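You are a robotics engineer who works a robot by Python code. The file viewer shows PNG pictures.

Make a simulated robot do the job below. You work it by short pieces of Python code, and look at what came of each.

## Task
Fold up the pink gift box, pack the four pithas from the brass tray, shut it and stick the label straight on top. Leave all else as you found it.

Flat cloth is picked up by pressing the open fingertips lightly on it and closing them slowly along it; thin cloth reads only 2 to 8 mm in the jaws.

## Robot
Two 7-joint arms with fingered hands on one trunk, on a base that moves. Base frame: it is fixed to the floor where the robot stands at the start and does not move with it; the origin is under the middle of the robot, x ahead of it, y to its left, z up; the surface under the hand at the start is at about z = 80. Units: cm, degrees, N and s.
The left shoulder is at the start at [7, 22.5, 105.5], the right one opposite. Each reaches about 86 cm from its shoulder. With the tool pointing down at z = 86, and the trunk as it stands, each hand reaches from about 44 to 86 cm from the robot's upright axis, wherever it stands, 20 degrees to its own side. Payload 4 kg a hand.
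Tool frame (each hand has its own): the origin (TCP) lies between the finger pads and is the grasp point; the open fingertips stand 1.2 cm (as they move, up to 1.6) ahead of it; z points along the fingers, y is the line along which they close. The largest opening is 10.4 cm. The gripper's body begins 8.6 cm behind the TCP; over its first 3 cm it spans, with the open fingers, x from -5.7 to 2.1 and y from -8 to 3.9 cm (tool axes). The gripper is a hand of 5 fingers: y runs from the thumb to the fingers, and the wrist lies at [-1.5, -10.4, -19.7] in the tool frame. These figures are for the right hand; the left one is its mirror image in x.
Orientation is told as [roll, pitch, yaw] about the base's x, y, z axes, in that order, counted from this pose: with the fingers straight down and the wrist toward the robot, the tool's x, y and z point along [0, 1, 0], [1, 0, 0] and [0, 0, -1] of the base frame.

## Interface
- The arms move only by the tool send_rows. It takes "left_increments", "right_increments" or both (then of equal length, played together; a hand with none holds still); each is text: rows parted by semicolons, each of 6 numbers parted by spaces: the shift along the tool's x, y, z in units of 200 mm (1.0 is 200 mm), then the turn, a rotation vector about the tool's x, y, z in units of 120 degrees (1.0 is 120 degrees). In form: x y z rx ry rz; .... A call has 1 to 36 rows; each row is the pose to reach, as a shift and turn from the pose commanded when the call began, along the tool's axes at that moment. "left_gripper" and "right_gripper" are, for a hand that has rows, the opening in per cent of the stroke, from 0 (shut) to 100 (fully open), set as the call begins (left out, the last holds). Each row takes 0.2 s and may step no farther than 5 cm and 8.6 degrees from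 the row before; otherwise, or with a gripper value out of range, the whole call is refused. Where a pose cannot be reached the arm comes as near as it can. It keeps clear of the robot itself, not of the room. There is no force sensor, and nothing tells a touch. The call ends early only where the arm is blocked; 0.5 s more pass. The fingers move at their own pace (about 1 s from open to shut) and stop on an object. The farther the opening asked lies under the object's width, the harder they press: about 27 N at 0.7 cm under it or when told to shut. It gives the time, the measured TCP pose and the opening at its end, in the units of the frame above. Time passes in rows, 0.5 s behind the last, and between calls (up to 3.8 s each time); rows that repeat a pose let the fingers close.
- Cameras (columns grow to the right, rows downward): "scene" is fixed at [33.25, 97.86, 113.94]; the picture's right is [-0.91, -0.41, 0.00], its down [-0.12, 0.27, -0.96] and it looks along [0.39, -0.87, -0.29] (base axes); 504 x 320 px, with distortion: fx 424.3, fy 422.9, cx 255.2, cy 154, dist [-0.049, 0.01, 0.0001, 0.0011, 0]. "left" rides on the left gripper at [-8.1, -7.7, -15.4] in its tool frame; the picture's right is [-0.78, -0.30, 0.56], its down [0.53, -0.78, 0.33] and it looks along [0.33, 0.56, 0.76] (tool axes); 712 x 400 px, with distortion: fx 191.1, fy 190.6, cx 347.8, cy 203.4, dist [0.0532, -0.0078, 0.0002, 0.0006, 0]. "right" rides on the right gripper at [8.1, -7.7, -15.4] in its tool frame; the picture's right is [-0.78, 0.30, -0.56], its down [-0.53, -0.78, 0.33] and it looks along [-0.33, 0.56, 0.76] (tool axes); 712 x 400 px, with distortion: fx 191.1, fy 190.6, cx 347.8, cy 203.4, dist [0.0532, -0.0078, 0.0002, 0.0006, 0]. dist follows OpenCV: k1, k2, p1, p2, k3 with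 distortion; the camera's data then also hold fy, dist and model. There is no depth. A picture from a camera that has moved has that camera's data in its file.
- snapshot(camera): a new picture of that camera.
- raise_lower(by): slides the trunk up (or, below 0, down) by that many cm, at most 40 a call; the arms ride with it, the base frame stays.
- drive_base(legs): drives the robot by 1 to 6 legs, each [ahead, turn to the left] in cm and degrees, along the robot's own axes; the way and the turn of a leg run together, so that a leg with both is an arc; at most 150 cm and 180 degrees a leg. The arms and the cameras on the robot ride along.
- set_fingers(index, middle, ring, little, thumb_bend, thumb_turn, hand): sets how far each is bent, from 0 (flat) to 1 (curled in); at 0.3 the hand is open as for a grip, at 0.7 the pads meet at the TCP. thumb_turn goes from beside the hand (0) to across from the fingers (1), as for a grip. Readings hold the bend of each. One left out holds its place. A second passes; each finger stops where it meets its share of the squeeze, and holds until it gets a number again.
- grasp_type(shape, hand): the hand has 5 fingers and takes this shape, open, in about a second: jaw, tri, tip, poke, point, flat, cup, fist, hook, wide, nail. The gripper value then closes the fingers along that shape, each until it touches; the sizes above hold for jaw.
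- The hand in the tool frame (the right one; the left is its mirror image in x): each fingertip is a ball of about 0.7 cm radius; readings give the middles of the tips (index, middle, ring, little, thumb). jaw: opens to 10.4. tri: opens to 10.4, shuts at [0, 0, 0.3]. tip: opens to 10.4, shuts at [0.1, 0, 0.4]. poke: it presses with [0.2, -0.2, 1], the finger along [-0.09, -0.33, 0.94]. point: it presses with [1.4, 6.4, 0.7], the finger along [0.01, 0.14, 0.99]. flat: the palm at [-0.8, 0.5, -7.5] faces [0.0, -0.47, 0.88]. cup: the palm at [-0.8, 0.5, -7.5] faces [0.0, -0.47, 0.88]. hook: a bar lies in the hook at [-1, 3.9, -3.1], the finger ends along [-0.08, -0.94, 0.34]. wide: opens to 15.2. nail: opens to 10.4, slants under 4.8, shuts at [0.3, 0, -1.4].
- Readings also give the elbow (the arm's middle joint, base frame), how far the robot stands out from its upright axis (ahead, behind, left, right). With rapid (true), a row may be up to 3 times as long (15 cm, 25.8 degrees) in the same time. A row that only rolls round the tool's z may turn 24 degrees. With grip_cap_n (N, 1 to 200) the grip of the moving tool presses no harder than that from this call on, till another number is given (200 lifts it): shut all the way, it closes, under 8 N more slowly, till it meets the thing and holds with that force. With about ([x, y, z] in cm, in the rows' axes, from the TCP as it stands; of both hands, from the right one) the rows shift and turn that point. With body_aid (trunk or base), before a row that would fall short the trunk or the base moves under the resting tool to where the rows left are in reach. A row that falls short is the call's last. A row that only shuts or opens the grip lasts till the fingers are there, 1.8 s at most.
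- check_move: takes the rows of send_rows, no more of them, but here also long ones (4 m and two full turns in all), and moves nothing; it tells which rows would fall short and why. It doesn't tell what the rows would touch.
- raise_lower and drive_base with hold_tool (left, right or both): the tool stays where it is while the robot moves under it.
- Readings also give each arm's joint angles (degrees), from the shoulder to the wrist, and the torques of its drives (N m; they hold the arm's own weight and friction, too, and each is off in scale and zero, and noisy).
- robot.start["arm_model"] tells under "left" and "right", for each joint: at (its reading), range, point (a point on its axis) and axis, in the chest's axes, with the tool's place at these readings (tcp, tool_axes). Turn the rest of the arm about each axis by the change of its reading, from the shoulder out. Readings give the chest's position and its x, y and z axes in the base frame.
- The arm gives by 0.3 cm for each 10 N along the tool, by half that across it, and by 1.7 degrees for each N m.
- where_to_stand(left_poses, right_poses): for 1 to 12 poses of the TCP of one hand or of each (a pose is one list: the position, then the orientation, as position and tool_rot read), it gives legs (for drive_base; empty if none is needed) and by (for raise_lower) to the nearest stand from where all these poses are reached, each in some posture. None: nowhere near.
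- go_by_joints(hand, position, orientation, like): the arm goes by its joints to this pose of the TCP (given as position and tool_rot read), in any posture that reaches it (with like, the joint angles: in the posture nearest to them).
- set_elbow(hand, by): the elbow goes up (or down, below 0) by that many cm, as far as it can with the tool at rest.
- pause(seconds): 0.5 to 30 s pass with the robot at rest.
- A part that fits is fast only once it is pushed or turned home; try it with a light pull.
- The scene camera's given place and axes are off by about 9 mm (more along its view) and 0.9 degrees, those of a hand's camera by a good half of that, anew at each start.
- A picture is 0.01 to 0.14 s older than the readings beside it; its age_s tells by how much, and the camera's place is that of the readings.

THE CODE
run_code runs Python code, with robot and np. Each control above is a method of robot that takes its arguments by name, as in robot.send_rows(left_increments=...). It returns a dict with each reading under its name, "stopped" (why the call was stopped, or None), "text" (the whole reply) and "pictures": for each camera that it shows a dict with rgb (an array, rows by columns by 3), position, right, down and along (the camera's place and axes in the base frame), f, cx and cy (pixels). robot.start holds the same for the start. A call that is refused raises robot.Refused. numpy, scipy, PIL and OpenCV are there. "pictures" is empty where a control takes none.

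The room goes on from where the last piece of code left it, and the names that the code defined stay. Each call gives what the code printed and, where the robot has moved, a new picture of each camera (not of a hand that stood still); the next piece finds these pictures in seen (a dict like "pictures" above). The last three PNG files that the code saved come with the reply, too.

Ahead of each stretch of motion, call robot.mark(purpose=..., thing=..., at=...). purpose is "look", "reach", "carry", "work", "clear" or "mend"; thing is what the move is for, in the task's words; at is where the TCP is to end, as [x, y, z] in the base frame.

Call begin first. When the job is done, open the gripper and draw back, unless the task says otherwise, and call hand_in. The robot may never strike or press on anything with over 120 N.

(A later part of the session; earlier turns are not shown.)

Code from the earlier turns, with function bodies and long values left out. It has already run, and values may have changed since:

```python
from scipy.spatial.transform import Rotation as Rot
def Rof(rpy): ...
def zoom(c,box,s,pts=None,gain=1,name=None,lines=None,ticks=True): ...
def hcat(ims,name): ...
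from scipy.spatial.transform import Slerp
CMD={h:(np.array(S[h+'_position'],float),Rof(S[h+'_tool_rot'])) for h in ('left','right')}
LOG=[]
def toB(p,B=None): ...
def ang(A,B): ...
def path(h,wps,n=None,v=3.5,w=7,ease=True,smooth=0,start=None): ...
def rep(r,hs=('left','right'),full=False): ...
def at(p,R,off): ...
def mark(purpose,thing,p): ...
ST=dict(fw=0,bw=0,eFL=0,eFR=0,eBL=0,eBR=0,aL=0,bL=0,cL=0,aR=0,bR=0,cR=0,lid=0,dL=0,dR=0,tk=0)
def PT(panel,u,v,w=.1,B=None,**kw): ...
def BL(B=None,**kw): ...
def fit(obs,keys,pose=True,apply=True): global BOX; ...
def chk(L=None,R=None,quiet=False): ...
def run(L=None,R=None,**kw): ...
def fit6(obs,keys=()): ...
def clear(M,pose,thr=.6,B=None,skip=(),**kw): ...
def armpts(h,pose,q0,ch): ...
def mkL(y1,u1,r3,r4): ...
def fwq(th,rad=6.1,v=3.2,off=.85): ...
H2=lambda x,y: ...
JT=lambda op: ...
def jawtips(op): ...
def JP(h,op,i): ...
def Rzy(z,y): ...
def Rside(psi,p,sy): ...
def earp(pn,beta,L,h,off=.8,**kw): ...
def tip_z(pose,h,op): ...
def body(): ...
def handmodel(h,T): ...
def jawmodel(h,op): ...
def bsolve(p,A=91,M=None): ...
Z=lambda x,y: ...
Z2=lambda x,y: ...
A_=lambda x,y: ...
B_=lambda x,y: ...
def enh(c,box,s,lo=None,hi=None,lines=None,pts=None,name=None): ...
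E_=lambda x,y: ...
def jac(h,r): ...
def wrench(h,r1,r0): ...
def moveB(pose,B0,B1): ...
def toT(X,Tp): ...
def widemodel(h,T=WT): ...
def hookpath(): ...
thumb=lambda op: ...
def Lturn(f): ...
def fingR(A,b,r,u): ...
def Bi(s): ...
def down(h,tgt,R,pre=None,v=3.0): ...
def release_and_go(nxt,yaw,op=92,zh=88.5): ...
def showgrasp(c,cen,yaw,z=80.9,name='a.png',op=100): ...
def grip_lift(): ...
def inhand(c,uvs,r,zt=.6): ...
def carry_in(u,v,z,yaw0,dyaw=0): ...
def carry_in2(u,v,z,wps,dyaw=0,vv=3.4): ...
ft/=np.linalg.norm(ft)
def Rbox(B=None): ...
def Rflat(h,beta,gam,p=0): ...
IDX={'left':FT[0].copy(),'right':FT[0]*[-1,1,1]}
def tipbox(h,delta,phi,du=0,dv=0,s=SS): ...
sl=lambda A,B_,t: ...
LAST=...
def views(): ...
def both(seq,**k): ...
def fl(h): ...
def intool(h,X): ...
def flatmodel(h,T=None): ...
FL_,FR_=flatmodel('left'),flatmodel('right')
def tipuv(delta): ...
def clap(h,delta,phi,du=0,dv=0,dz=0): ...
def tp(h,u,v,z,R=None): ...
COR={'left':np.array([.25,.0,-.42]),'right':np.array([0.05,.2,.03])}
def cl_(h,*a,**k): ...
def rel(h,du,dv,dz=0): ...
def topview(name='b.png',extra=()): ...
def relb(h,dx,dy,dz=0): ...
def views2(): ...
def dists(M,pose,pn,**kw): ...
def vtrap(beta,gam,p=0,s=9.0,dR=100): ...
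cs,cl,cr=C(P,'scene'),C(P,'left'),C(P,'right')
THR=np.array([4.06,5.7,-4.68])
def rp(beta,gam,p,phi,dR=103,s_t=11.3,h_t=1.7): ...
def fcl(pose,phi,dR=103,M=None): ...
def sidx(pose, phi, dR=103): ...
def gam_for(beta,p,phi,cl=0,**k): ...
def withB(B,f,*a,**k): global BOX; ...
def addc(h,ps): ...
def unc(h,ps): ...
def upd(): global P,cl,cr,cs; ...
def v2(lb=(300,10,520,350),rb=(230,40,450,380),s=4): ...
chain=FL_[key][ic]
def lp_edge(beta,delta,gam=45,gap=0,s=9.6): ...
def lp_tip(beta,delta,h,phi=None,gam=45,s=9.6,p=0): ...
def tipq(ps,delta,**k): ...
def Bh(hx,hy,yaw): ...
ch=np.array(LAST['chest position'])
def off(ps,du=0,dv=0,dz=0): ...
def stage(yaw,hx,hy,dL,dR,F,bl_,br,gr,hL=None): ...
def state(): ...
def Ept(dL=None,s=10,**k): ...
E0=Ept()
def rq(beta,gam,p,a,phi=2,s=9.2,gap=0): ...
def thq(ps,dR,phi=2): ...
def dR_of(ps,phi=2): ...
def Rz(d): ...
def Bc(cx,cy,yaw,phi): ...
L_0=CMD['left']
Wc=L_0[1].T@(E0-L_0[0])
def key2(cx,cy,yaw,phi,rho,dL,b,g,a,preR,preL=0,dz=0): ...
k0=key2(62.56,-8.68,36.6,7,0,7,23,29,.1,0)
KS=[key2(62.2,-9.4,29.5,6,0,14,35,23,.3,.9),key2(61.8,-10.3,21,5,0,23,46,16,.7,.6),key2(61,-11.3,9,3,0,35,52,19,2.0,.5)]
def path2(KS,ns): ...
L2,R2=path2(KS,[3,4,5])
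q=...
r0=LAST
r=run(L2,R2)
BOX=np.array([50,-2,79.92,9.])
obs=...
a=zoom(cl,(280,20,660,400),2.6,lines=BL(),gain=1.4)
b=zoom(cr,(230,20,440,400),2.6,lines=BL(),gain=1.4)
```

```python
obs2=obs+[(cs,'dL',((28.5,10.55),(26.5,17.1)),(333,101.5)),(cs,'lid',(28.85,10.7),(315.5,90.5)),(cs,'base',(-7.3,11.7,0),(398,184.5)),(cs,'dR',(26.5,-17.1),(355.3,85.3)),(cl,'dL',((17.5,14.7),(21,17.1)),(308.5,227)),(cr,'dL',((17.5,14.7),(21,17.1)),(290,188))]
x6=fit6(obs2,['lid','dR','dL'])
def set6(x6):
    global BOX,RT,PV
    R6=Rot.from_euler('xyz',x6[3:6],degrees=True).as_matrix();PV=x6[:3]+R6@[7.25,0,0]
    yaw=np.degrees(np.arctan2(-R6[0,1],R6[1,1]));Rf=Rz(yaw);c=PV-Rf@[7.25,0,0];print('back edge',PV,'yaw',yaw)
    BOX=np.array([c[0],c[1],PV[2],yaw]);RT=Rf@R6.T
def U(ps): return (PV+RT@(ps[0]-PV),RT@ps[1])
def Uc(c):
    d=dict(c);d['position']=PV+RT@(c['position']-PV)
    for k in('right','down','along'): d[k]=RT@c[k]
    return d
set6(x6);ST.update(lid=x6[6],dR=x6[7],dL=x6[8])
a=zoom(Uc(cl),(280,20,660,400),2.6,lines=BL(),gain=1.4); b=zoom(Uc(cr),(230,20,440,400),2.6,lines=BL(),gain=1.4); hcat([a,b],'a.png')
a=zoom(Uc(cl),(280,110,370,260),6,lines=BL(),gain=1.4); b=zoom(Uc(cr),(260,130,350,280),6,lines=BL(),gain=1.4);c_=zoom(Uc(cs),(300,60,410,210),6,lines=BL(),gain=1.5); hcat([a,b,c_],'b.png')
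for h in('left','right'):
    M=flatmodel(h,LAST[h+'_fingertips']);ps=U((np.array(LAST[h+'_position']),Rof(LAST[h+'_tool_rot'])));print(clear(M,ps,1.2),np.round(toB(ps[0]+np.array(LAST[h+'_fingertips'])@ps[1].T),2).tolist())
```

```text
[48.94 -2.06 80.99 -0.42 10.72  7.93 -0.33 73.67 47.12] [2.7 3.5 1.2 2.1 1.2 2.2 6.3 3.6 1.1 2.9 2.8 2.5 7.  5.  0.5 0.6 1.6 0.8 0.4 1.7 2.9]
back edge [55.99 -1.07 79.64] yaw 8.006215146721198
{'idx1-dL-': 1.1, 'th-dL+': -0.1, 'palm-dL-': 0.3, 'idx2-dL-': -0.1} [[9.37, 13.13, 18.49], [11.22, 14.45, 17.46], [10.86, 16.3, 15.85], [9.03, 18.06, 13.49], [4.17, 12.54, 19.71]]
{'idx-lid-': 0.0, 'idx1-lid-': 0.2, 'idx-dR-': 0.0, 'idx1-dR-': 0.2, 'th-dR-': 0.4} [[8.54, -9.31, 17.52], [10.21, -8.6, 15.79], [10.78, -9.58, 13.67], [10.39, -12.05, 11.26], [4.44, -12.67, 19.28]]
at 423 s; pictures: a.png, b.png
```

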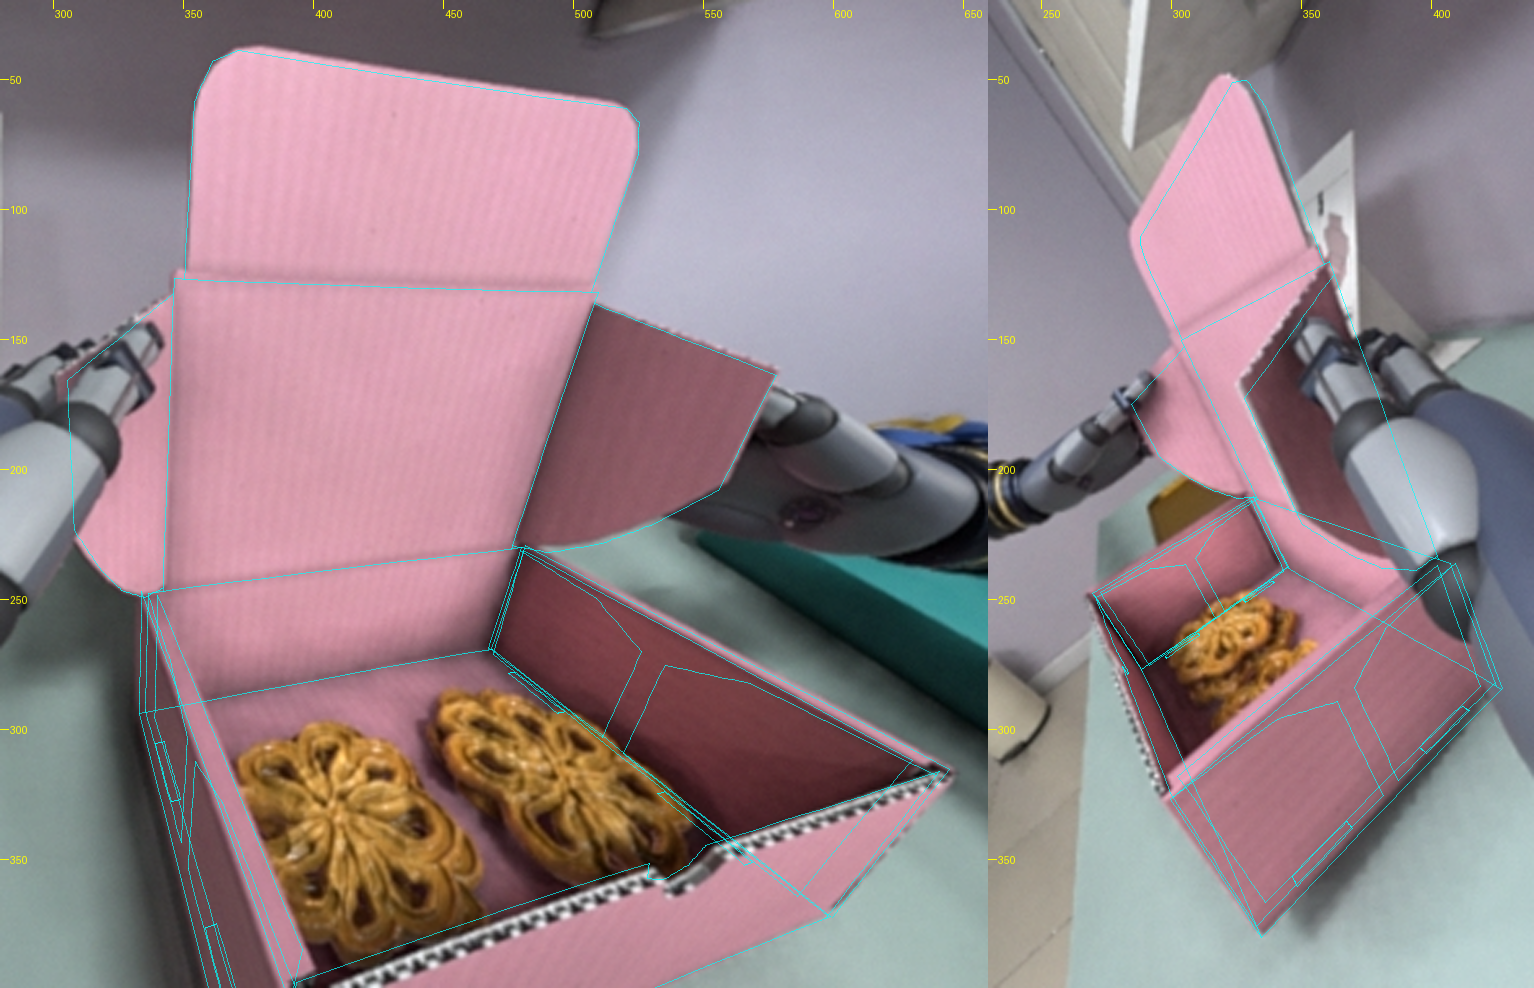

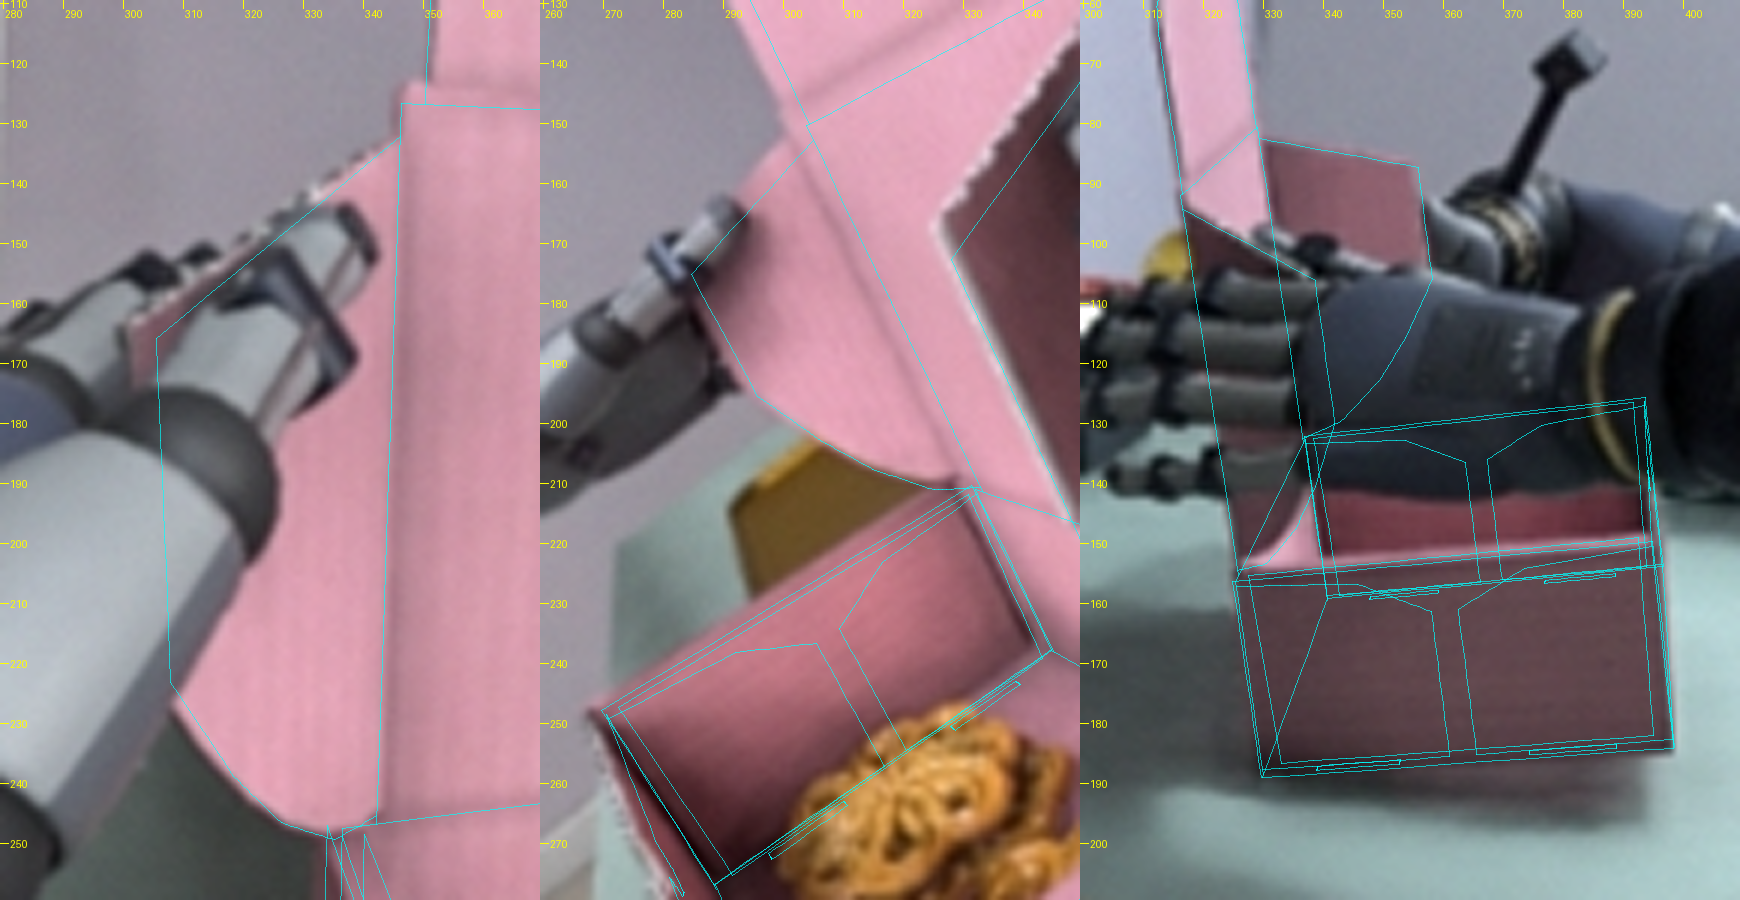

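```python
ST['dL']=45
pl=U((np.array(LAST['left_position']),Rof(LAST['left_tool_rot'])));Ml=flatmodel('left',LAST['left_fingertips'])
d,sg,q=dists(Ml,pl,'dL');m=np.where([n[:3]=='idx' for n in Ml['n']])[0];i=m[d[m].argmin()];print('contact s',q[i,0]-14.74,d[i])
sE=q[i,0]-14.74
Wt=pl[1].T@(Ept(45,sE)-pl[0]);print('W tool',Wt)
pr=U((np.array(LAST['right_position']),Rof(LAST['right_tool_rot'])));print('thumb',thq(pr,74,0),fcl(pr,0,74))
B0=BOX.copy();B0[2]=79.92;RL0=CMD['left'][1]
COR['left']=np.array([.2,.03,-.35]);COR['right']=np.array([.05,.2,-.02])
def key3(B,phi,RL,dL,b,g,a,preL,preR,p=-5,sR=9.6,sL=None):
    def f():
        L=addc('left',off(at(Ept(dL,sE if sL is None else sL,lid=phi),RL,Wt),0,-preL))
        Rn=rq(b,g,p,a,phi,s=sR);dR=dR_of(Rn,phi)
        print('  dR',round(dR),thq(Rn,dR,phi),'L',clear(FL_,unc('left',off(L,0,preL)),.8,lid=phi,dL=dL,dR=dR),'R',clear(FR_,Rn,.8,lid=phi,dL=dL,dR=dR))
        return L,addc('right',off(Rn,0,preR)),np.array(B)
    return withB(B,f)
def By(y,dx=0,dy=0): return np.array([B0[0]+dx,B0[1]+dy,79.92,y])
KS=[key3(By(8),0,RL0,60,47,40,1.8,.45,.5),key3(By(3),0,Rz(9)@RL0,78,44,45,1.9,.45,.55),key3(By(-2),0,Rz(20)@RL0,96,42,47,2.0,.45,.55)]
for k in [(CMD['left'],CMD['right'])]+KS: print(np.round(k[0][0]+k[0][1]@Wt,2),np.round(k[1][0]+k[1][1]@IDX['right'],2),np.round(k[1][0]+k[1][1]@THR,2))
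```

```text
contact s 10.343495750893632 -0.3633688220183797
W tool [-1.5   3.65 -6.25]
thumb [11.56  3.04  0.4 ] {'idx': (0.04, 9.8, -10.8, -0.7), 'mid': (1.47, 8.1, -11.5, -2.0), 'rin': (2.24, 6.0, -11.3, -2.9), 'lit': (2.57, 3.7, -11.9, -3.0), 'tip': [9.9, -9.2, -1.2], 'wr': [-1.3, -33.4, 12.4]}
  dR 86 [11.24  3.04 -0.  ] L {'idx1-dL-': 0.5, 'th-dL+': 0.5, 'palm-dL-': 0.3, 'idx2-dL-': -0.3} R {'idx-lid-': 0.0, 'idx1-lid-': 0.1, 'idx-dR-': 0.0, 'idx1-dR-': 0.1, 'th-dR-': -0.0}
  dR 92 [11.02  3.05 -0.  ] L {'idx-lid-': 0.5, 'idx-dL-': 0.5, 'palm-dL-': 0.3, 'idx1-dL-': 0.4, 'idx2-dL-': -0.3, 'th-dL+': 0.7} R {'idx-lid-': 0.0, 'idx1-lid-': 0.0, 'idx-dR-': 0.0, 'idx1-dR-': 0.0, 'th-dR-': -0.0}
  dR 96 [10.91  3.02 -0.  ] L {'idx-lid+': 0.3, 'idx-dL-': 0.2, 'idx1-dL-': 0.3, 'palm-dL-': 0.3, 'idx2-dL-': -0.3} R {'idx-lid-': 0.0, 'idx1-lid-': 0.0, 'idx-dR-': 0.0, 'idx1-dR-': 0.0, 'th-dR-': -0.0}
[52.94 14.04 97.54] [61.68 -9.22 96.64] [ 58.65 -12.98  99.03]
[48.67 11.43 97.49] [58.75 -9.44 96.81] [ 54.6  -12.29  98.72]
[49.21  9.46 97.49] [ 58.18 -10.27  96.75] [ 53.54 -12.36  98.5 ]
[50.02  7.36 97.48] [ 57.5  -11.05  96.71] [ 52.6  -12.51  98.4 ]
at 423 s; pictures: none, as the robot has not moved
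```

```python
L3,R3=path2(KS[:1],[6])
r0=LAST
mark('work','dust flaps of the pink gift box: fold them in and set the box flat',L3[-1][0])
r=run(L3,R3)
upd()
BOX=KS[0][2].copy();ST.update(dL=60,dR=88,lid=0)
def v3(name='a.png',U_=lambda c:c):
    a=zoom(U_(cl),(280,20,660,400),2.6,lines=BL(),gain=1.4); b=zoom(U_(cr),(200,20,440,400),2.6,lines=BL(),gain=1.4); hcat([a,b],name)
    zoom(U_(cs),(280,40,440,210),6,lines=BL(),gain=1.5,name='c.png')
v3()
print(np.round(wrench('left',r,r0),1),np.round(wrench('right',r,r0),1))
```

```text
t 424.7 chest [-2.04, -0.01, 114.87]
left pos [47.74  7.52 91.6 ] err [-0.2   0.09  0.28] rot err [-0.09 -0.2   0.16] open 9.6 flat elbow [27.09, 46.96, 112.96]
   q [88.6, 50.5, -124.6, 131.3, 158.9, 58.1, -22.5] tq [12.83, -0.83, 6.39, 2.83, -1.02, 0.14, -0.02]
   bend [0.01, 0.0, 0.01, 0.02, 0.7, 0.0] tips [[-1.23, 9.55, -2.35], [1.02, 10.63, -1.87], [3.23, 9.67, -2.44], [5.53, 7.44, -3.23], [-3.86, 5.69, -4.66]]
   tips in box [[8.28, 11.48, 17.52], [9.84, 12.77, 16.0], [9.18, 14.6, 14.46], [7.28, 16.51, 12.57], [3.49, 10.97, 19.51]]
right pos [ 51.17 -12.75  90.91] err [-0.06 -0.22 -0.1 ] rot err [ 0.07  0.03 -0.2 ] open 9.6 flat elbow [18.83, -35.3, 87.8]
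   q [23.5, 23.0, -4.7, 87.0, 97.4, -75.5, -16.0] tq [12.51, 4.35, 2.14, 5.09, 1.24, 0.47, -0.44]
   bend [0.02, 0.0, 0.0, 0.0, 0.33, 0.0] tips [[1.23, 9.28, -2.23], [-1.05, 10.62, -1.86], [-3.29, 9.84, -2.3], [-5.5, 7.56, -3.7], [3.87, 5.79, -4.64]]
   tips in box [[8.38, -8.86, 16.91], [10.64, -8.94, 15.49], [11.19, -10.47, 13.71], [10.58, -13.36, 11.88], [4.39, -11.15, 18.85]]
[-4.7  5.2  5.4 -0.1 -0.1 -0.6] [-7.2 -1.  -1.5  0.1 -0.3 -2. ]
at 425 s; pictures: scene, right, left, a.png, c.png
```

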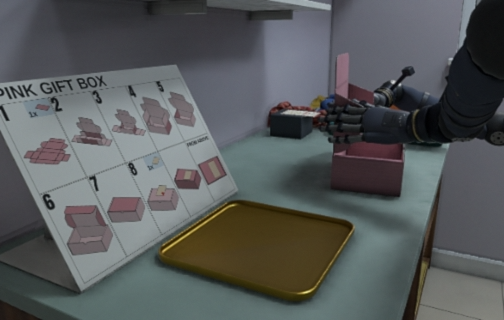

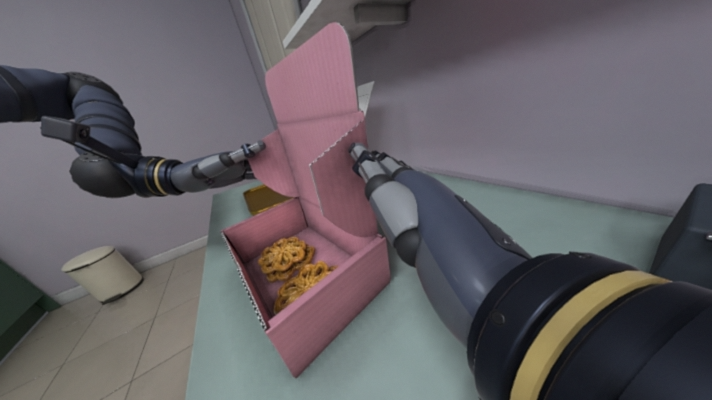

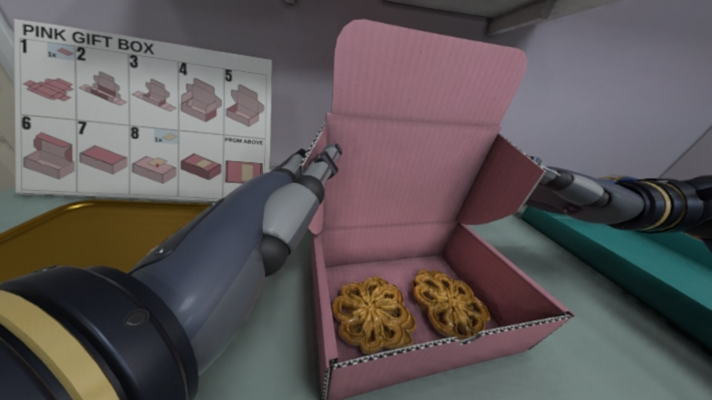

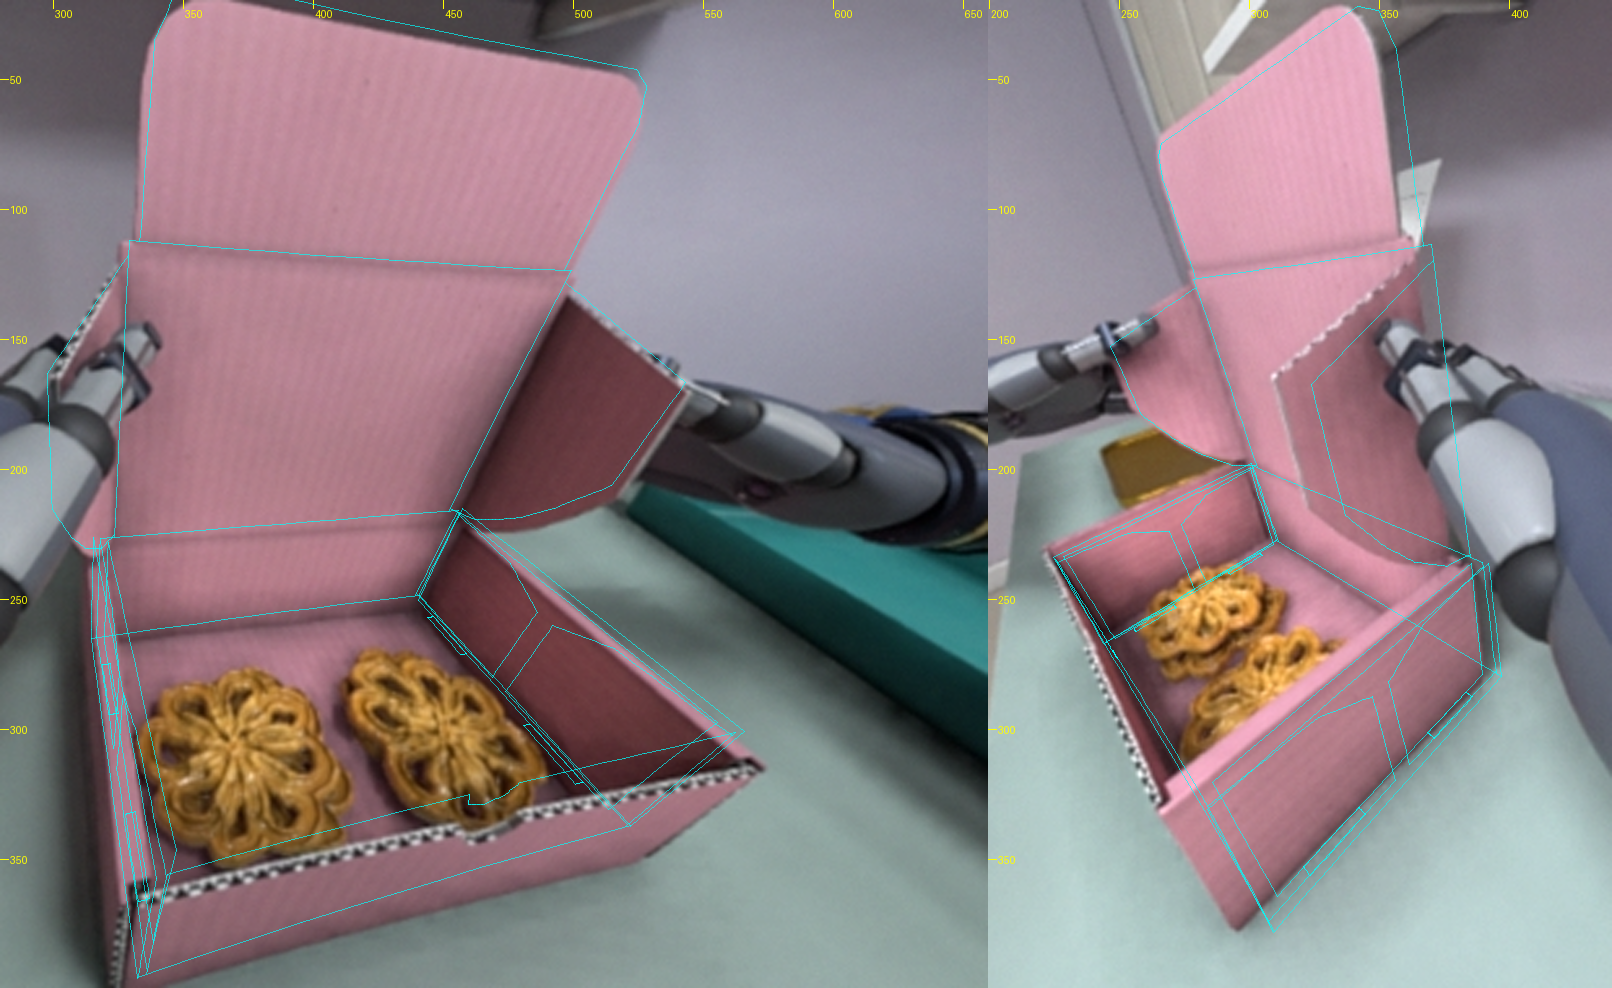

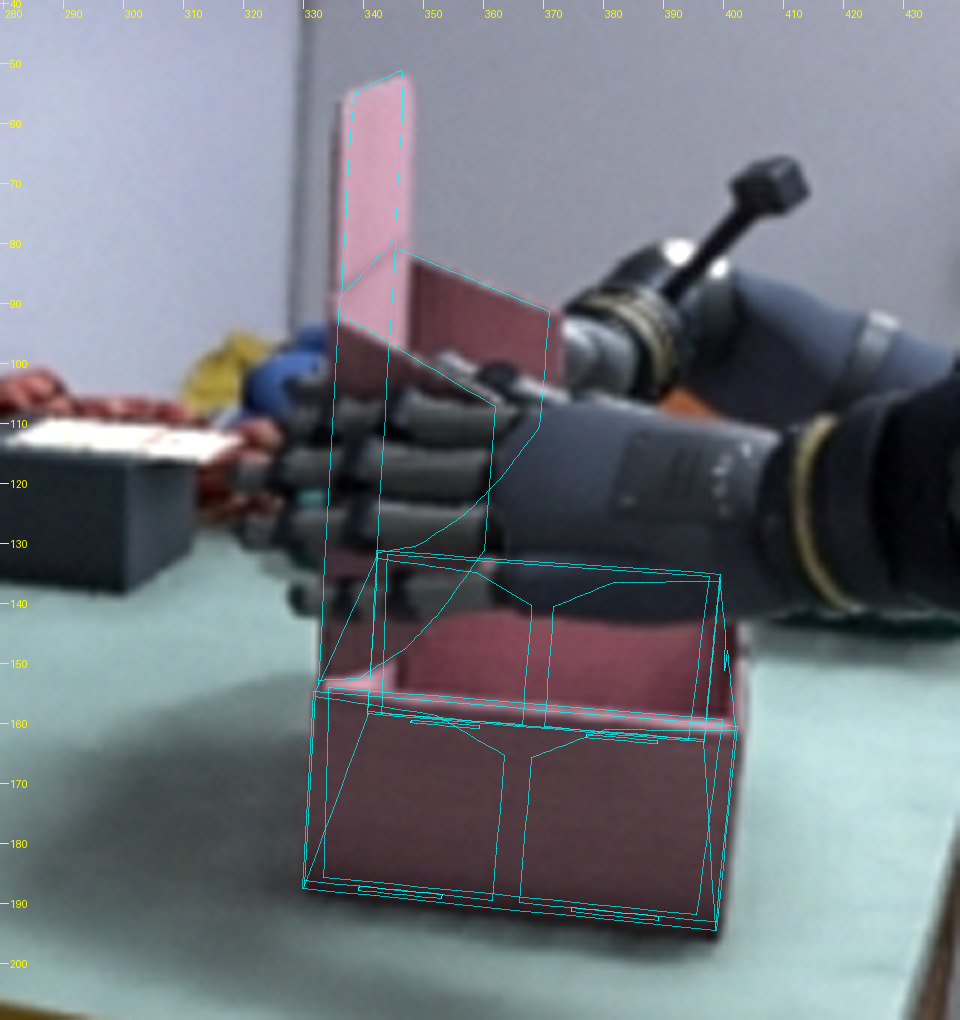

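```python
def pl_(x,y): return (280+x/2.6-.5,20+y/2.6-.5)
def pr_(x,y): return (200+(x-988)/2.6-.5,20+y/2.6-.5)
def ps_(x,y): return (280+x/6-.5,40+y/6-.5)
obs=[(cl,'lid',(28.85,10.7),pl_(122,242)),(cl,'lid',(28.85,-10.7),pl_(568,275)),(cl,'owR',(-7.25,-19.17,0),pl_(767,768)),(cl,'owL',(-7.25,19.17,0),pl_(122,903)),(cl,'base',(-7.3,-11.7,0),pl_(645,858)),(cl,'dR',(26.5,-17.1),pl_(688,391)),(cl,'dL',(26.5,17.1),pl_(56,380)),
(cr,'base',(-7.3,-11.7,0),pr_(1238,932)),(cr,'owR',(-7.25,-19.17,0),pr_(1161,815)),(cr,'owL',(-7.25,19.17,0),pr_(1043,552)),(cr,'lid',(28.85,-10.7),pr_(1412,237)),(cr,'dR',(26.5,-17.1),pr_(1273,378)),(cr,'dL',(21,17.1),pr_(1133,408)),(cs,'base',(-7.3,11.7,0),ps_(720,935))]
fit(obs,['lid','dR','dL']);fit6(obs,['lid','dR','dL']);state();topview()
def act(h): return (np.array(LAST[h+'_position']),Rof(LAST[h+'_tool_rot']))
print(thq(act('right'),ST['dR'],ST['lid']),fcl(act('right'),ST['lid'],ST['dR']))
print('W',act('left')[1].T@(Ept(s=sE)-act('left')[0]))
```

```text
box [48.03 -1.52 79.92  6.15] {'lid': -0.7, 'dR': 97.1, 'dL': 68.5} res [3.3, 6.1, 2.3, 0.3, 1.4, 7.1, 9.3, 4.0, 2.3, 1.3, 4.6, 7.8, 3.3, 1.9]
[47.87 -1.45 79.87  0.26  1.41  6.6   0.65 93.8  68.52] [3.5 3.9 4.3 0.5 1.1 4.7 6.7 4.1 3.1 0.3 7.6 2.8 4.2 2.6]
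{'idx-lid-': 0.3, 'idx1-lid+': 0.8, 'idx-dL-': 0.3, 'palm-dL-': -0.1, 'idx1-dL-': 0.3, 'idx2-dL-': -0.3, 'th-dL+': 0.6, 'mid2-dL-': 1.1} [[8.61, 11.09, 17.24], [10.14, 12.44, 15.72], [9.41, 14.24, 14.18], [7.45, 16.1, 12.29], [3.84, 10.43, 19.23]]
{'idx-lid-': 0.5, 'idx1-lid-': 0.5, 'idx-dR-': 0.5, 'idx1-dR-': 0.5, 'th-dR-': 0.5} [[9.37, -9.22, 16.63], [11.63, -9.23, 15.2], [12.23, -10.75, 13.43], [11.72, -13.65, 11.6], [5.46, -11.65, 18.57]]
[11.09  1.9   0.52] {'idx': (0.79, 9.6, -11.7, -1.1), 'mid': (2.47, 8.1, -12.5, -2.6), 'rin': (3.68, 6.2, -12.3, -4.1), 'lit': (4.47, 4.0, -13.5, -4.3), 'tip': [9.2, -9.3, -2.3], 'wr': [-2.8, -32.7, 16.1]}
W [-1.66  3.18 -6.55]
at 425 s; pictures: b.png
```

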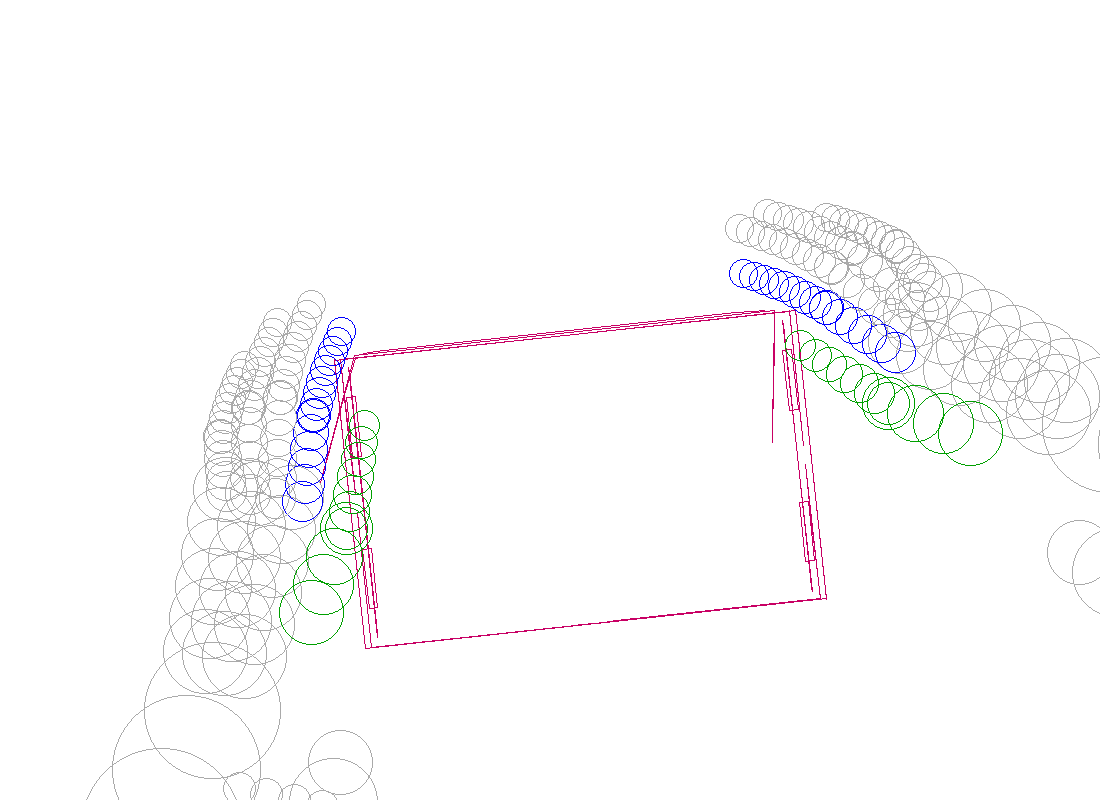

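```python
Bj=BOX.copy();Sj=dict(ST)
for h,c_,keys in(('left',cl,['lid','dR','dL']),('right',cr,['lid','dR','dL'])):
    BOX=Bj.copy();ST.update(Sj)
    o=[x for x in obs if x[0] is c_];x6=fit6(o,keys);set6(x6);ST.update(lid=x6[6],dR=x6[7],dL=x6[8])
    M=flatmodel(h,LAST[h+'_fingertips']);ps=U(act(h));print(h,clear(M,ps,1.2))
    if h=='right': print(thq(ps,ST['dR'],ST['lid']))
    else: print('W',ps[1].T@(Ept(s=sE)-ps[0]))
    tp_=[np.r_[x,.7] for x in ps[0]+np.array(LAST[h+'_fingertips'])@ps[1].T]
    globals()['im_'+h]=zoom(Uc(c_),(270,100,400,250) if h=='left' else (290,100,420,250),6.5,lines=BL(),pts=tp_,gain=1.4)
hcat([im_left,im_right],'a.png')
BOX=Bj.copy();ST.update(Sj)
```

```text
[ 47.99  -1.58  79.87  -0.1    0.12   6.03   2.42 102.16  68.04] [ 1.9 12.4  1.4  0.3  1.3  0.8  0.6]
back edge [55.2  -0.82 79.85] yaw 6.0332668351090115
left {'idx-lid-': 0.6, 'idx1-lid+': 0.8, 'idx-dL-': 0.6, 'palm-dL-': -0.2, 'idx1-dL-': 0.5, 'th2-dL+': 0.8, 'idx2-dL-': -0.2, 'th-dL+': 0.4, 'mid2-dL-': 1.2}
W [-1.43  2.56 -6.47]
[48.3  -1.42 80.52  1.72 -0.61  5.19  1.1  83.84 72.77] [0.6 1.3 4.4 1.1 0.9 0.8]
back edge [55.52 -0.77 80.6 ] yaw 5.211365810408418
right {'idx-lid-': 0.7, 'idx1-lid-': 0.5, 'th-lid+': 0.7, 'idx2-lid-': 1.1, 'idx-dR-': 0.7, 'idx1-dR-': 0.5, 'th-dR-': -0.5, 'idx2-dR-': 1.1}
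[10.83  1.64 -0.47]
at 425 s; pictures: a.png
```

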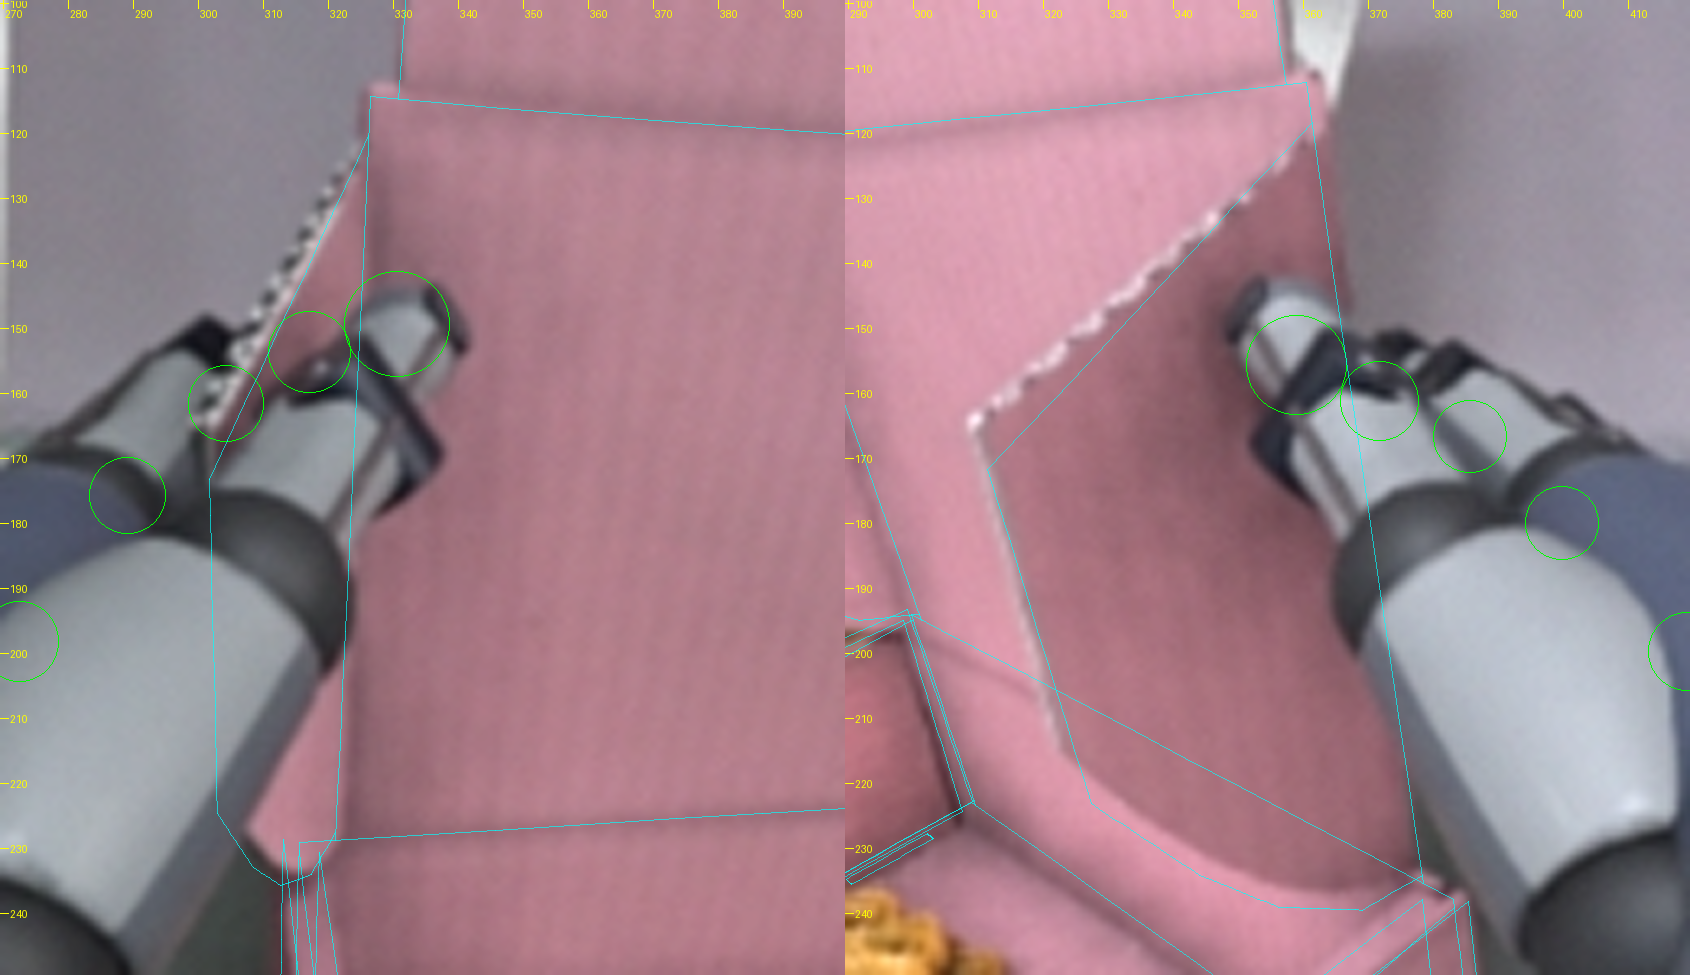

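```python
ST.update(dR=92,dL=68,lid=0);B0=BOX.copy();HT=2.1;STH=11.0
Wt=act('left')[1].T@(Ept(s=sE)-act('left')[0])
nL=at(Ept(s=sE),CMD['left'][1],Wt);offL=Rbox().T@(CMD['left'][0]-nL[0])
nR=rp(48.9,40,-5,0,92,STH,HT);offR=Rbox().T@((CMD['right'][0]+CMD['right'][1]@THR)-(nR[0]+nR[1]@THR));print(offL,offR,ang(nR[1],CMD['right'][1]))
def key4(B,phi,RL,dL,b,g,p,dR,xL=0,xR=0,sL=None,verbose=True):
    def f():
        Ln=at(Ept(dL,sE if sL is None else sL,lid=phi),RL,Wt);Rn=rp(b,g,p,phi,dR,STH,HT)
        if verbose: print(' L',clear(FL_,Ln,.9,lid=phi,dL=dL,dR=dR),'\n R',round(sidx(Rn,phi,dR),2),clear(FR_,Rn,.9,lid=phi,dL=dL,dR=dR))
        return off(Ln,*(offL+[0,-xL,0])),off(Rn,*(offR+[0,xR,0])),np.array(B)
    return withB(B,f)
KS=[key4(By(2),0,Rz(9)@RL0,84,51,38,-5,93),key4(By(-2),0,Rz(18)@RL0,97,54,36,-5,98,.1,.15)]
for k in [(CMD['left'],CMD['right'])]+KS: print(np.round(k[0][0]+k[0][1]@Wt,2),np.round(k[1][0]+k[1][1]@IDX['right'],2),np.round(k[1][0]+k[1][1]@THR,2))
L3,R3=path2(KS,[4,4]);chk(L3,R3)
```

```text
[ 0.22 -0.12 -0.28] [ 0.3  -0.12  0.22] 0.05069263563699848
 L {'idx-lid-': 0.1, 'idx1-lid+': 0.6, 'idx-dL-': 0.1, 'palm-dL-': -0.1, 'idx1-dL-': 0.2, 'idx2-dL-': -0.3, 'th-dL+': 0.8} 
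 R 0.31 {'idx-lid-': 0.5, 'idx1-lid-': 0.3, 'idx-dR+': 0.5, 'idx1-dR-': 0.3, 'th-dR-': -0.0}
 L {'idx-lid-': 0.1, 'idx1-lid+': 0.6, 'idx-dL-': 0.1, 'palm-dL-': -0.1, 'idx1-dL-': 0.2, 'idx2-dL-': -0.3, 'th-dL+': 0.8} 
 R 0.07 {'idx-lid-': 0.3, 'idx1-lid-': 0.1, 'idx2-lid-': 0.8, 'idx-dR+': 0.4, 'idx1-dR-': 0.1, 'th-dR-': -0.0, 'idx2-dR-': 0.8}
[48.   11.46 97.56] [58.75 -9.44 96.81] [ 54.6  -12.29  98.72]
[48.55  9.64 97.56] [57.97 -9.95 96.75] [ 53.79 -12.7   98.72]
[49.28  8.   97.56] [ 57.12 -10.    96.69] [ 52.95 -12.73  98.72]
9 rows: left hand would fall short: row 4, 5 (row 4: joint 5 at its end (1 is at the shoulder); short by 0.4 cm and 2.0 degrees; another posture of the arm reaches the last pose; with body_aid the robot looks for a place from which the rows are in reach)
at 425 s; pictures: scene
```

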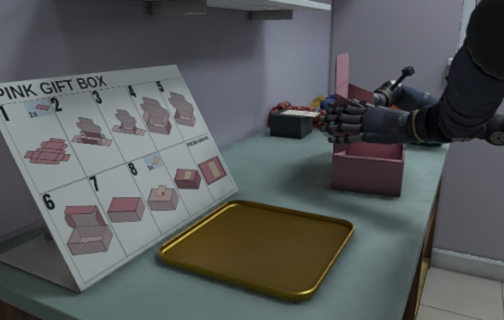

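```python
B2=By(-2);BOX=B2.copy()
# present left orientation in Rflat terms
f_=RL0@ft;print('az',np.degrees(np.arctan2(f_[1],f_[0])),'pitch',np.degrees(np.arcsin(-f_[2])))
az0=np.degrees(np.arctan2(f_[1],f_[0]));bL=-(az0+18+2);print('beta',bL)
ip=Wt.copy();k_=np.argmin(np.linalg.norm(chain-Wt,axis=1));dch=chain[k_-1]-chain[k_+1];dch/=np.linalg.norm(dch);Cw=chain[k_]+dch*((Wt-chain[k_])@dch);print('chain pt',Cw,'dist',np.linalg.norm(Wt-Cw))
RW=np.linalg.norm(np.cross(RL0@(Wt-Cw),[0,0,1]));print(RW)
def lw(beta,gam,p,phi,dL,s=None,gap=0):
    s=sE if s is None else s
    R=Rflat('left',beta,gam,p);d=R@dch;Ee=Ept(dL,s,lid=phi);sd=Ept(dL,s+1,lid=phi)-Ee
    n=np.cross(d,sd);n/=np.linalg.norm(n)
    if n@(Rbox()@[0,1,0])<0:n=-n
    return at(Ee+n*(RW+gap),R,Cw)
for g,p in ((45,0),(60,0),(75,0),(60,-10),(60,8)):
    q=np.array(LAST['left_joint angles'])
    for phi in (0,25,38,45):
        ps=lw(bL,g,p,phi,97);q,e,J=armpts('left',ps,q,ch);c=clear(FL_,ps,.9,lid=phi,dL=97,dR=97)
        print(g,p,phi,np.round(q),{k:v for k,v in c.items() if 'iwL' not in k and 'eFL' not in k})
BOX=B0.copy()
```

```text
az -7.000000000000007 pitch -8.549184556289516e-15
beta -12.999999999999993
chain pt [-0.95  3.25 -6.93] dist 0.7480111768086083
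0.729978329620353
45 0 0 [ 50.  38. -81. 128. 164.  81. -51.] {'idx-lid+': 0.1, 'idx1-lid+': 0.6, 'idx-dL-': 0.1, 'palm-dL-': -0.1, 'idx1-dL-': 0.2, 'idx2-dL-': -0.3, 'th-dL+': 0.8}
45 0 25 [ 44.  39. -85. 129. 155.  82. -48.] {'idx-lid-': 0.1, 'idx-dL-': 0.1, 'palm-dL-': -0.2, 'idx1-dL-': 0.3, 'idx2-dL-': -0.3, 'th-dL+': 0.8}
45 0 38 [ 41.  39. -88. 128. 150.  81. -45.] {'idx-lid+': 0.5, 'idx-dL-': 0.2, 'palm-dL-': -0.3, 'idx1-dL-': 0.3, 'th2-dL+': 0.8, 'idx2-dL-': -0.3, 'th-dL+': 0.9, 'ring2-owL-': 0.6, 'palm-owL-': 0.6, 'ring2-topL-': 0.6, 'palm-topL-': 0.7}
45 0 45 [ 40.  39. -89. 126. 148.  81. -44.] {'ring2-fw+': 0.7, 'palm-fw-': -0.2, 'mid2-fw+': 0.6, 'idx-dL-': 0.3, 'palm-dL-': -0.3, 'idx1-dL-': 0.3, 'th2-dL+': 0.8, 'idx2-dL-': -0.3, 'th-dL+': 0.9, 'ring2-owL-': 0.1, 'palm-owL-': -0.5, 'mid2-owL+': -0.1, 'ring2-topL+': 0.2, 'palm-topL-': -0.5, 'mid2-topL-': -0.1}
60 0 0 [ 36.  32. -63. 128. 164.  84. -80.] {'idx-lid+': 0.2, 'idx1-lid+': 0.6, 'idx-dL-': 0.2, 'idx1-dL-': 0.2, 'palm-dL-': -0.2, 'idx2-dL-': -0.3}
60 0 25 [ 29.  34. -68. 130. 155.  84. -76.] {'idx-lid+': 0.3, 'idx-dL-': 0.2, 'idx1-dL-': 0.2, 'palm-dL-': -0.3, 'idx2-dL-': -0.3}
60 0 38 [ 26.  35. -70. 129. 151.  82. -73.] {'idx-lid+': 0.8, 'idx-dL-': 0.4, 'idx1-dL-': 0.2, 'palm-dL-': -0.4, 'idx2-dL-': -0.3}
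60 0 45 [ 25.  35. -71. 127. 149.  81. -71.] {'palm-fw-': 0.5, 'idx-dL-': 0.4, 'idx1-dL-': 0.3, 'palm-dL-': -0.4, 'idx2-dL-': -0.3, 'ring2-owL-': 0.8, 'palm-owL-': 0.2, 'mid2-owL-': 0.4, 'ring2-topL-': 0.8, 'palm-topL-': 0.2, 'mid2-topL-': 0.3}
75 0 0 [ 35.  29. -61. 128. 164.  92. -98.] {'idx-lid+': 0.3, 'idx1-lid+': 0.6, 'idx-dL-': 0.3, 'idx1-dL-': 0.1, 'palm-dL-': -0.2, 'idx2-dL-': -0.3}
75 0 25 [ 29.  32. -66. 130. 156.  91. -93.] {'idx-lid+': 0.5, 'idx-dL-': 0.3, 'idx1-dL-': 0.1, 'palm-dL-': -0.4, 'idx2-dL-': -0.3}
75 0 38 [ 26.  33. -68. 129. 152.  89. -90.] {'idx-dL-': 0.4, 'idx1-dL-': 0.1, 'palm-dL-': -0.5, 'idx2-dL-': -0.3}
75 0 45 [ 24.  33. -69. 128. 150.  88. -88.] {'th2-fw-': 0.5, 'idx-dL-': 0.5, 'idx1-dL-': 0.2, 'palm-dL-': -0.5, 'idx2-dL-': -0.3, 'idx-owL-': 0.8, 'mid2-owL-': 0.9, 'idx-topL-': 0.8, 'mid2-topL-': 0.9}
60 -10 0 [  73.   35. -109.  125.  164.   92.  -45.] {'idx-lid+': 0.2, 'idx1-lid+': 0.6, 'idx-dL-': 0.2, 'idx1-dL-': 0.2, 'palm-dL-': -0.2, 'idx2-dL-': -0.3}
60 -10 25 [  68.   34. -114.  126.  156.   97.  -42.] {'idx-lid-': 0.2, 'idx1-lid+': 0.7, 'idx-dL-': 0.2, 'idx1-dL-': 0.1, 'palm-dL-': -0.2, 'idx2-dL-': -0.3}
60 -10 38 [  65.   33. -116.  125.  153.   98.  -40.] {'idx-lid+': 0.3, 'idx-dL-': 0.3, 'idx1-dL-': 0.2, 'palm-dL-': -0.3, 'idx2-dL-': -0.3}
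60 -10 45 [  63.   32. -117.  123.  151.   98.  -39.] {'th2-fw-': 0.4, 'palm-fw-': 0.2, 'idx-lid+': 0.6, 'idx-dL-': 0.3, 'idx1-dL-': 0.2, 'palm-dL-': -0.4, 'idx2-dL-': -0.3, 'ring2-owL-': 0.8, 'palm-owL-': -0.1, 'mid2-owL-': 0.2, 'ring2-topL-': 0.8, 'palm-topL-': -0.0, 'mid2-topL-': 0.2}
60 8 0 [  15.   12.  -36.  129.  164.   84. -112.] {'idx-lid+': 0.2, 'idx1-lid+': 0.6, 'idx-dL-': 0.2, 'idx1-dL-': 0.2, 'palm-dL-': -0.2, 'idx2-dL-': -0.3}
60 8 25 [   6.   15.  -39.  132.  158.   79. -108.] {'idx-lid+': 0.4, 'idx-dL-': 0.3, 'idx1-dL-': 0.2, 'palm-dL-': -0.3, 'idx2-dL-': -0.3}
60 8 38 [   2.   17.  -40.  131.  155.   74. -105.] {'idx-dL-': 0.4, 'idx1-dL-': 0.3, 'palm-dL-': -0.4, 'idx2-dL-': -0.3}
60 8 45 [  -0.   17.  -40.  130.  153.   72. -103.] {'palm-fw+': 0.7, 'idx-eBL-': 0.1, 'idx-dL-': 0.5, 'idx1-dL-': 0.3, 'palm-dL-': -0.5, 'idx2-dL-': -0.3, 'idx-owL+': -0.1, 'palm-owL-': 0.3, 'idx1-owL+': 0.8, 'ring2-owL-': 0.7, 'mid2-owL-': 0.5, 'idx-topL-': -0.2, 'palm-topL-': 0.3, 'idx1-topL-': 0.7, 'ring2-topL-': 0.8, 'mid2-topL-': 0.5}
at 425 s; pictures: none, as the robot has not moved
```

```python
mark('work','left dust flap of the pink gift box: fold it in',L3[-1][0])
r=robot.set_elbow(hand='left',by=-14);LAST=r;LOG.append(r);rep(r)
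print(r['text'][:300])
chk(L3,R3)
```

```text
t 426.0 chest [-2.08, -0.01, 114.7]
left pos [47.75  7.49 91.56] err [-0.19  0.06  0.24] rot err [ 0.09 -0.16  0.13] open 0.0 flat elbow [23.06, 48.66, 106.11]
   q [64.9, 56.1, -97.0, 131.4, 163.8, 52.9, -41.5] tq [11.32, 1.7, 5.8, 4.0, -1.03, -0.1, 0.11]
   bend [0.0, 0.0, 0.01, 0.03, 0.7, 0.0] tips [[-1.23, 9.6, -2.5], [1.02, 10.63, -1.87], [3.23, 9.67, -2.44], [5.47, 7.33, -3.21], [-4.02, 5.68, -4.78]]
   tips in box [[8.62, 11.15, 17.32], [10.15, 12.39, 15.68], [9.43, 14.2, 14.15], [7.36, 15.99, 12.26], [3.78, 10.35, 19.38]]
right pos [ 51.17 -12.74  90.93] err [-0.06 -0.21 -0.08] rot err [ 0.15  0.08 -0.16] open 9.6 flat elbow [18.86, -35.18, 87.87]
   q [23.7, 23.1, -4.7, 87.2, 97.4, -75.6, -15.7] tq [12.39, 4.28, 2.46, 5.47, 1.07, 0.54, -0.35]
   bend [0.0, 0.0, 0.0, 0.0, 0.32, 0.0] tips [[1.15, 9.65, -2.59], [-1.05, 10.62, -1.86], [-3.29, 9.84, -2.3], [-5.5, 7.56, -3.7], [4.2, 5.7, -4.73]]
   tips in box [[9.79, -9.4, 16.91], [11.64, -9.22, 15.22], [12.23, -10.74, 13.44], [11.72, -13.64, 11.61], [5.23, -11.63, 18.85]]
time_s: 426.0
left_position: [47.75, 7.49, 91.56]
left_tool_rot: [-48.6, -19.8, 14.0]
left_opening: 0.0
left_shape: flat
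left_bend: [0.0, 0.0, 0.01, 0.03, 0.7, 0.0]
left_fingertips: [[-1.23, 9.6, -2.5], [1.02, 10.63, -1.87], [3.23, 9.67, -2.44], [5.47, 7.33, -3.21], [-4.02, 5.68, -4.78]]
left_joint 
9 rows: left hand would fall short: row 4, 5 (row 4: joint 5 at its end (1 is at the shoulder); short by 0.4 cm and 2.0 degrees; another posture of the arm reaches the last pose; with body_aid the robot looks for a place from which the rows are in reach)
at 426 s; pictures: scene, left
```

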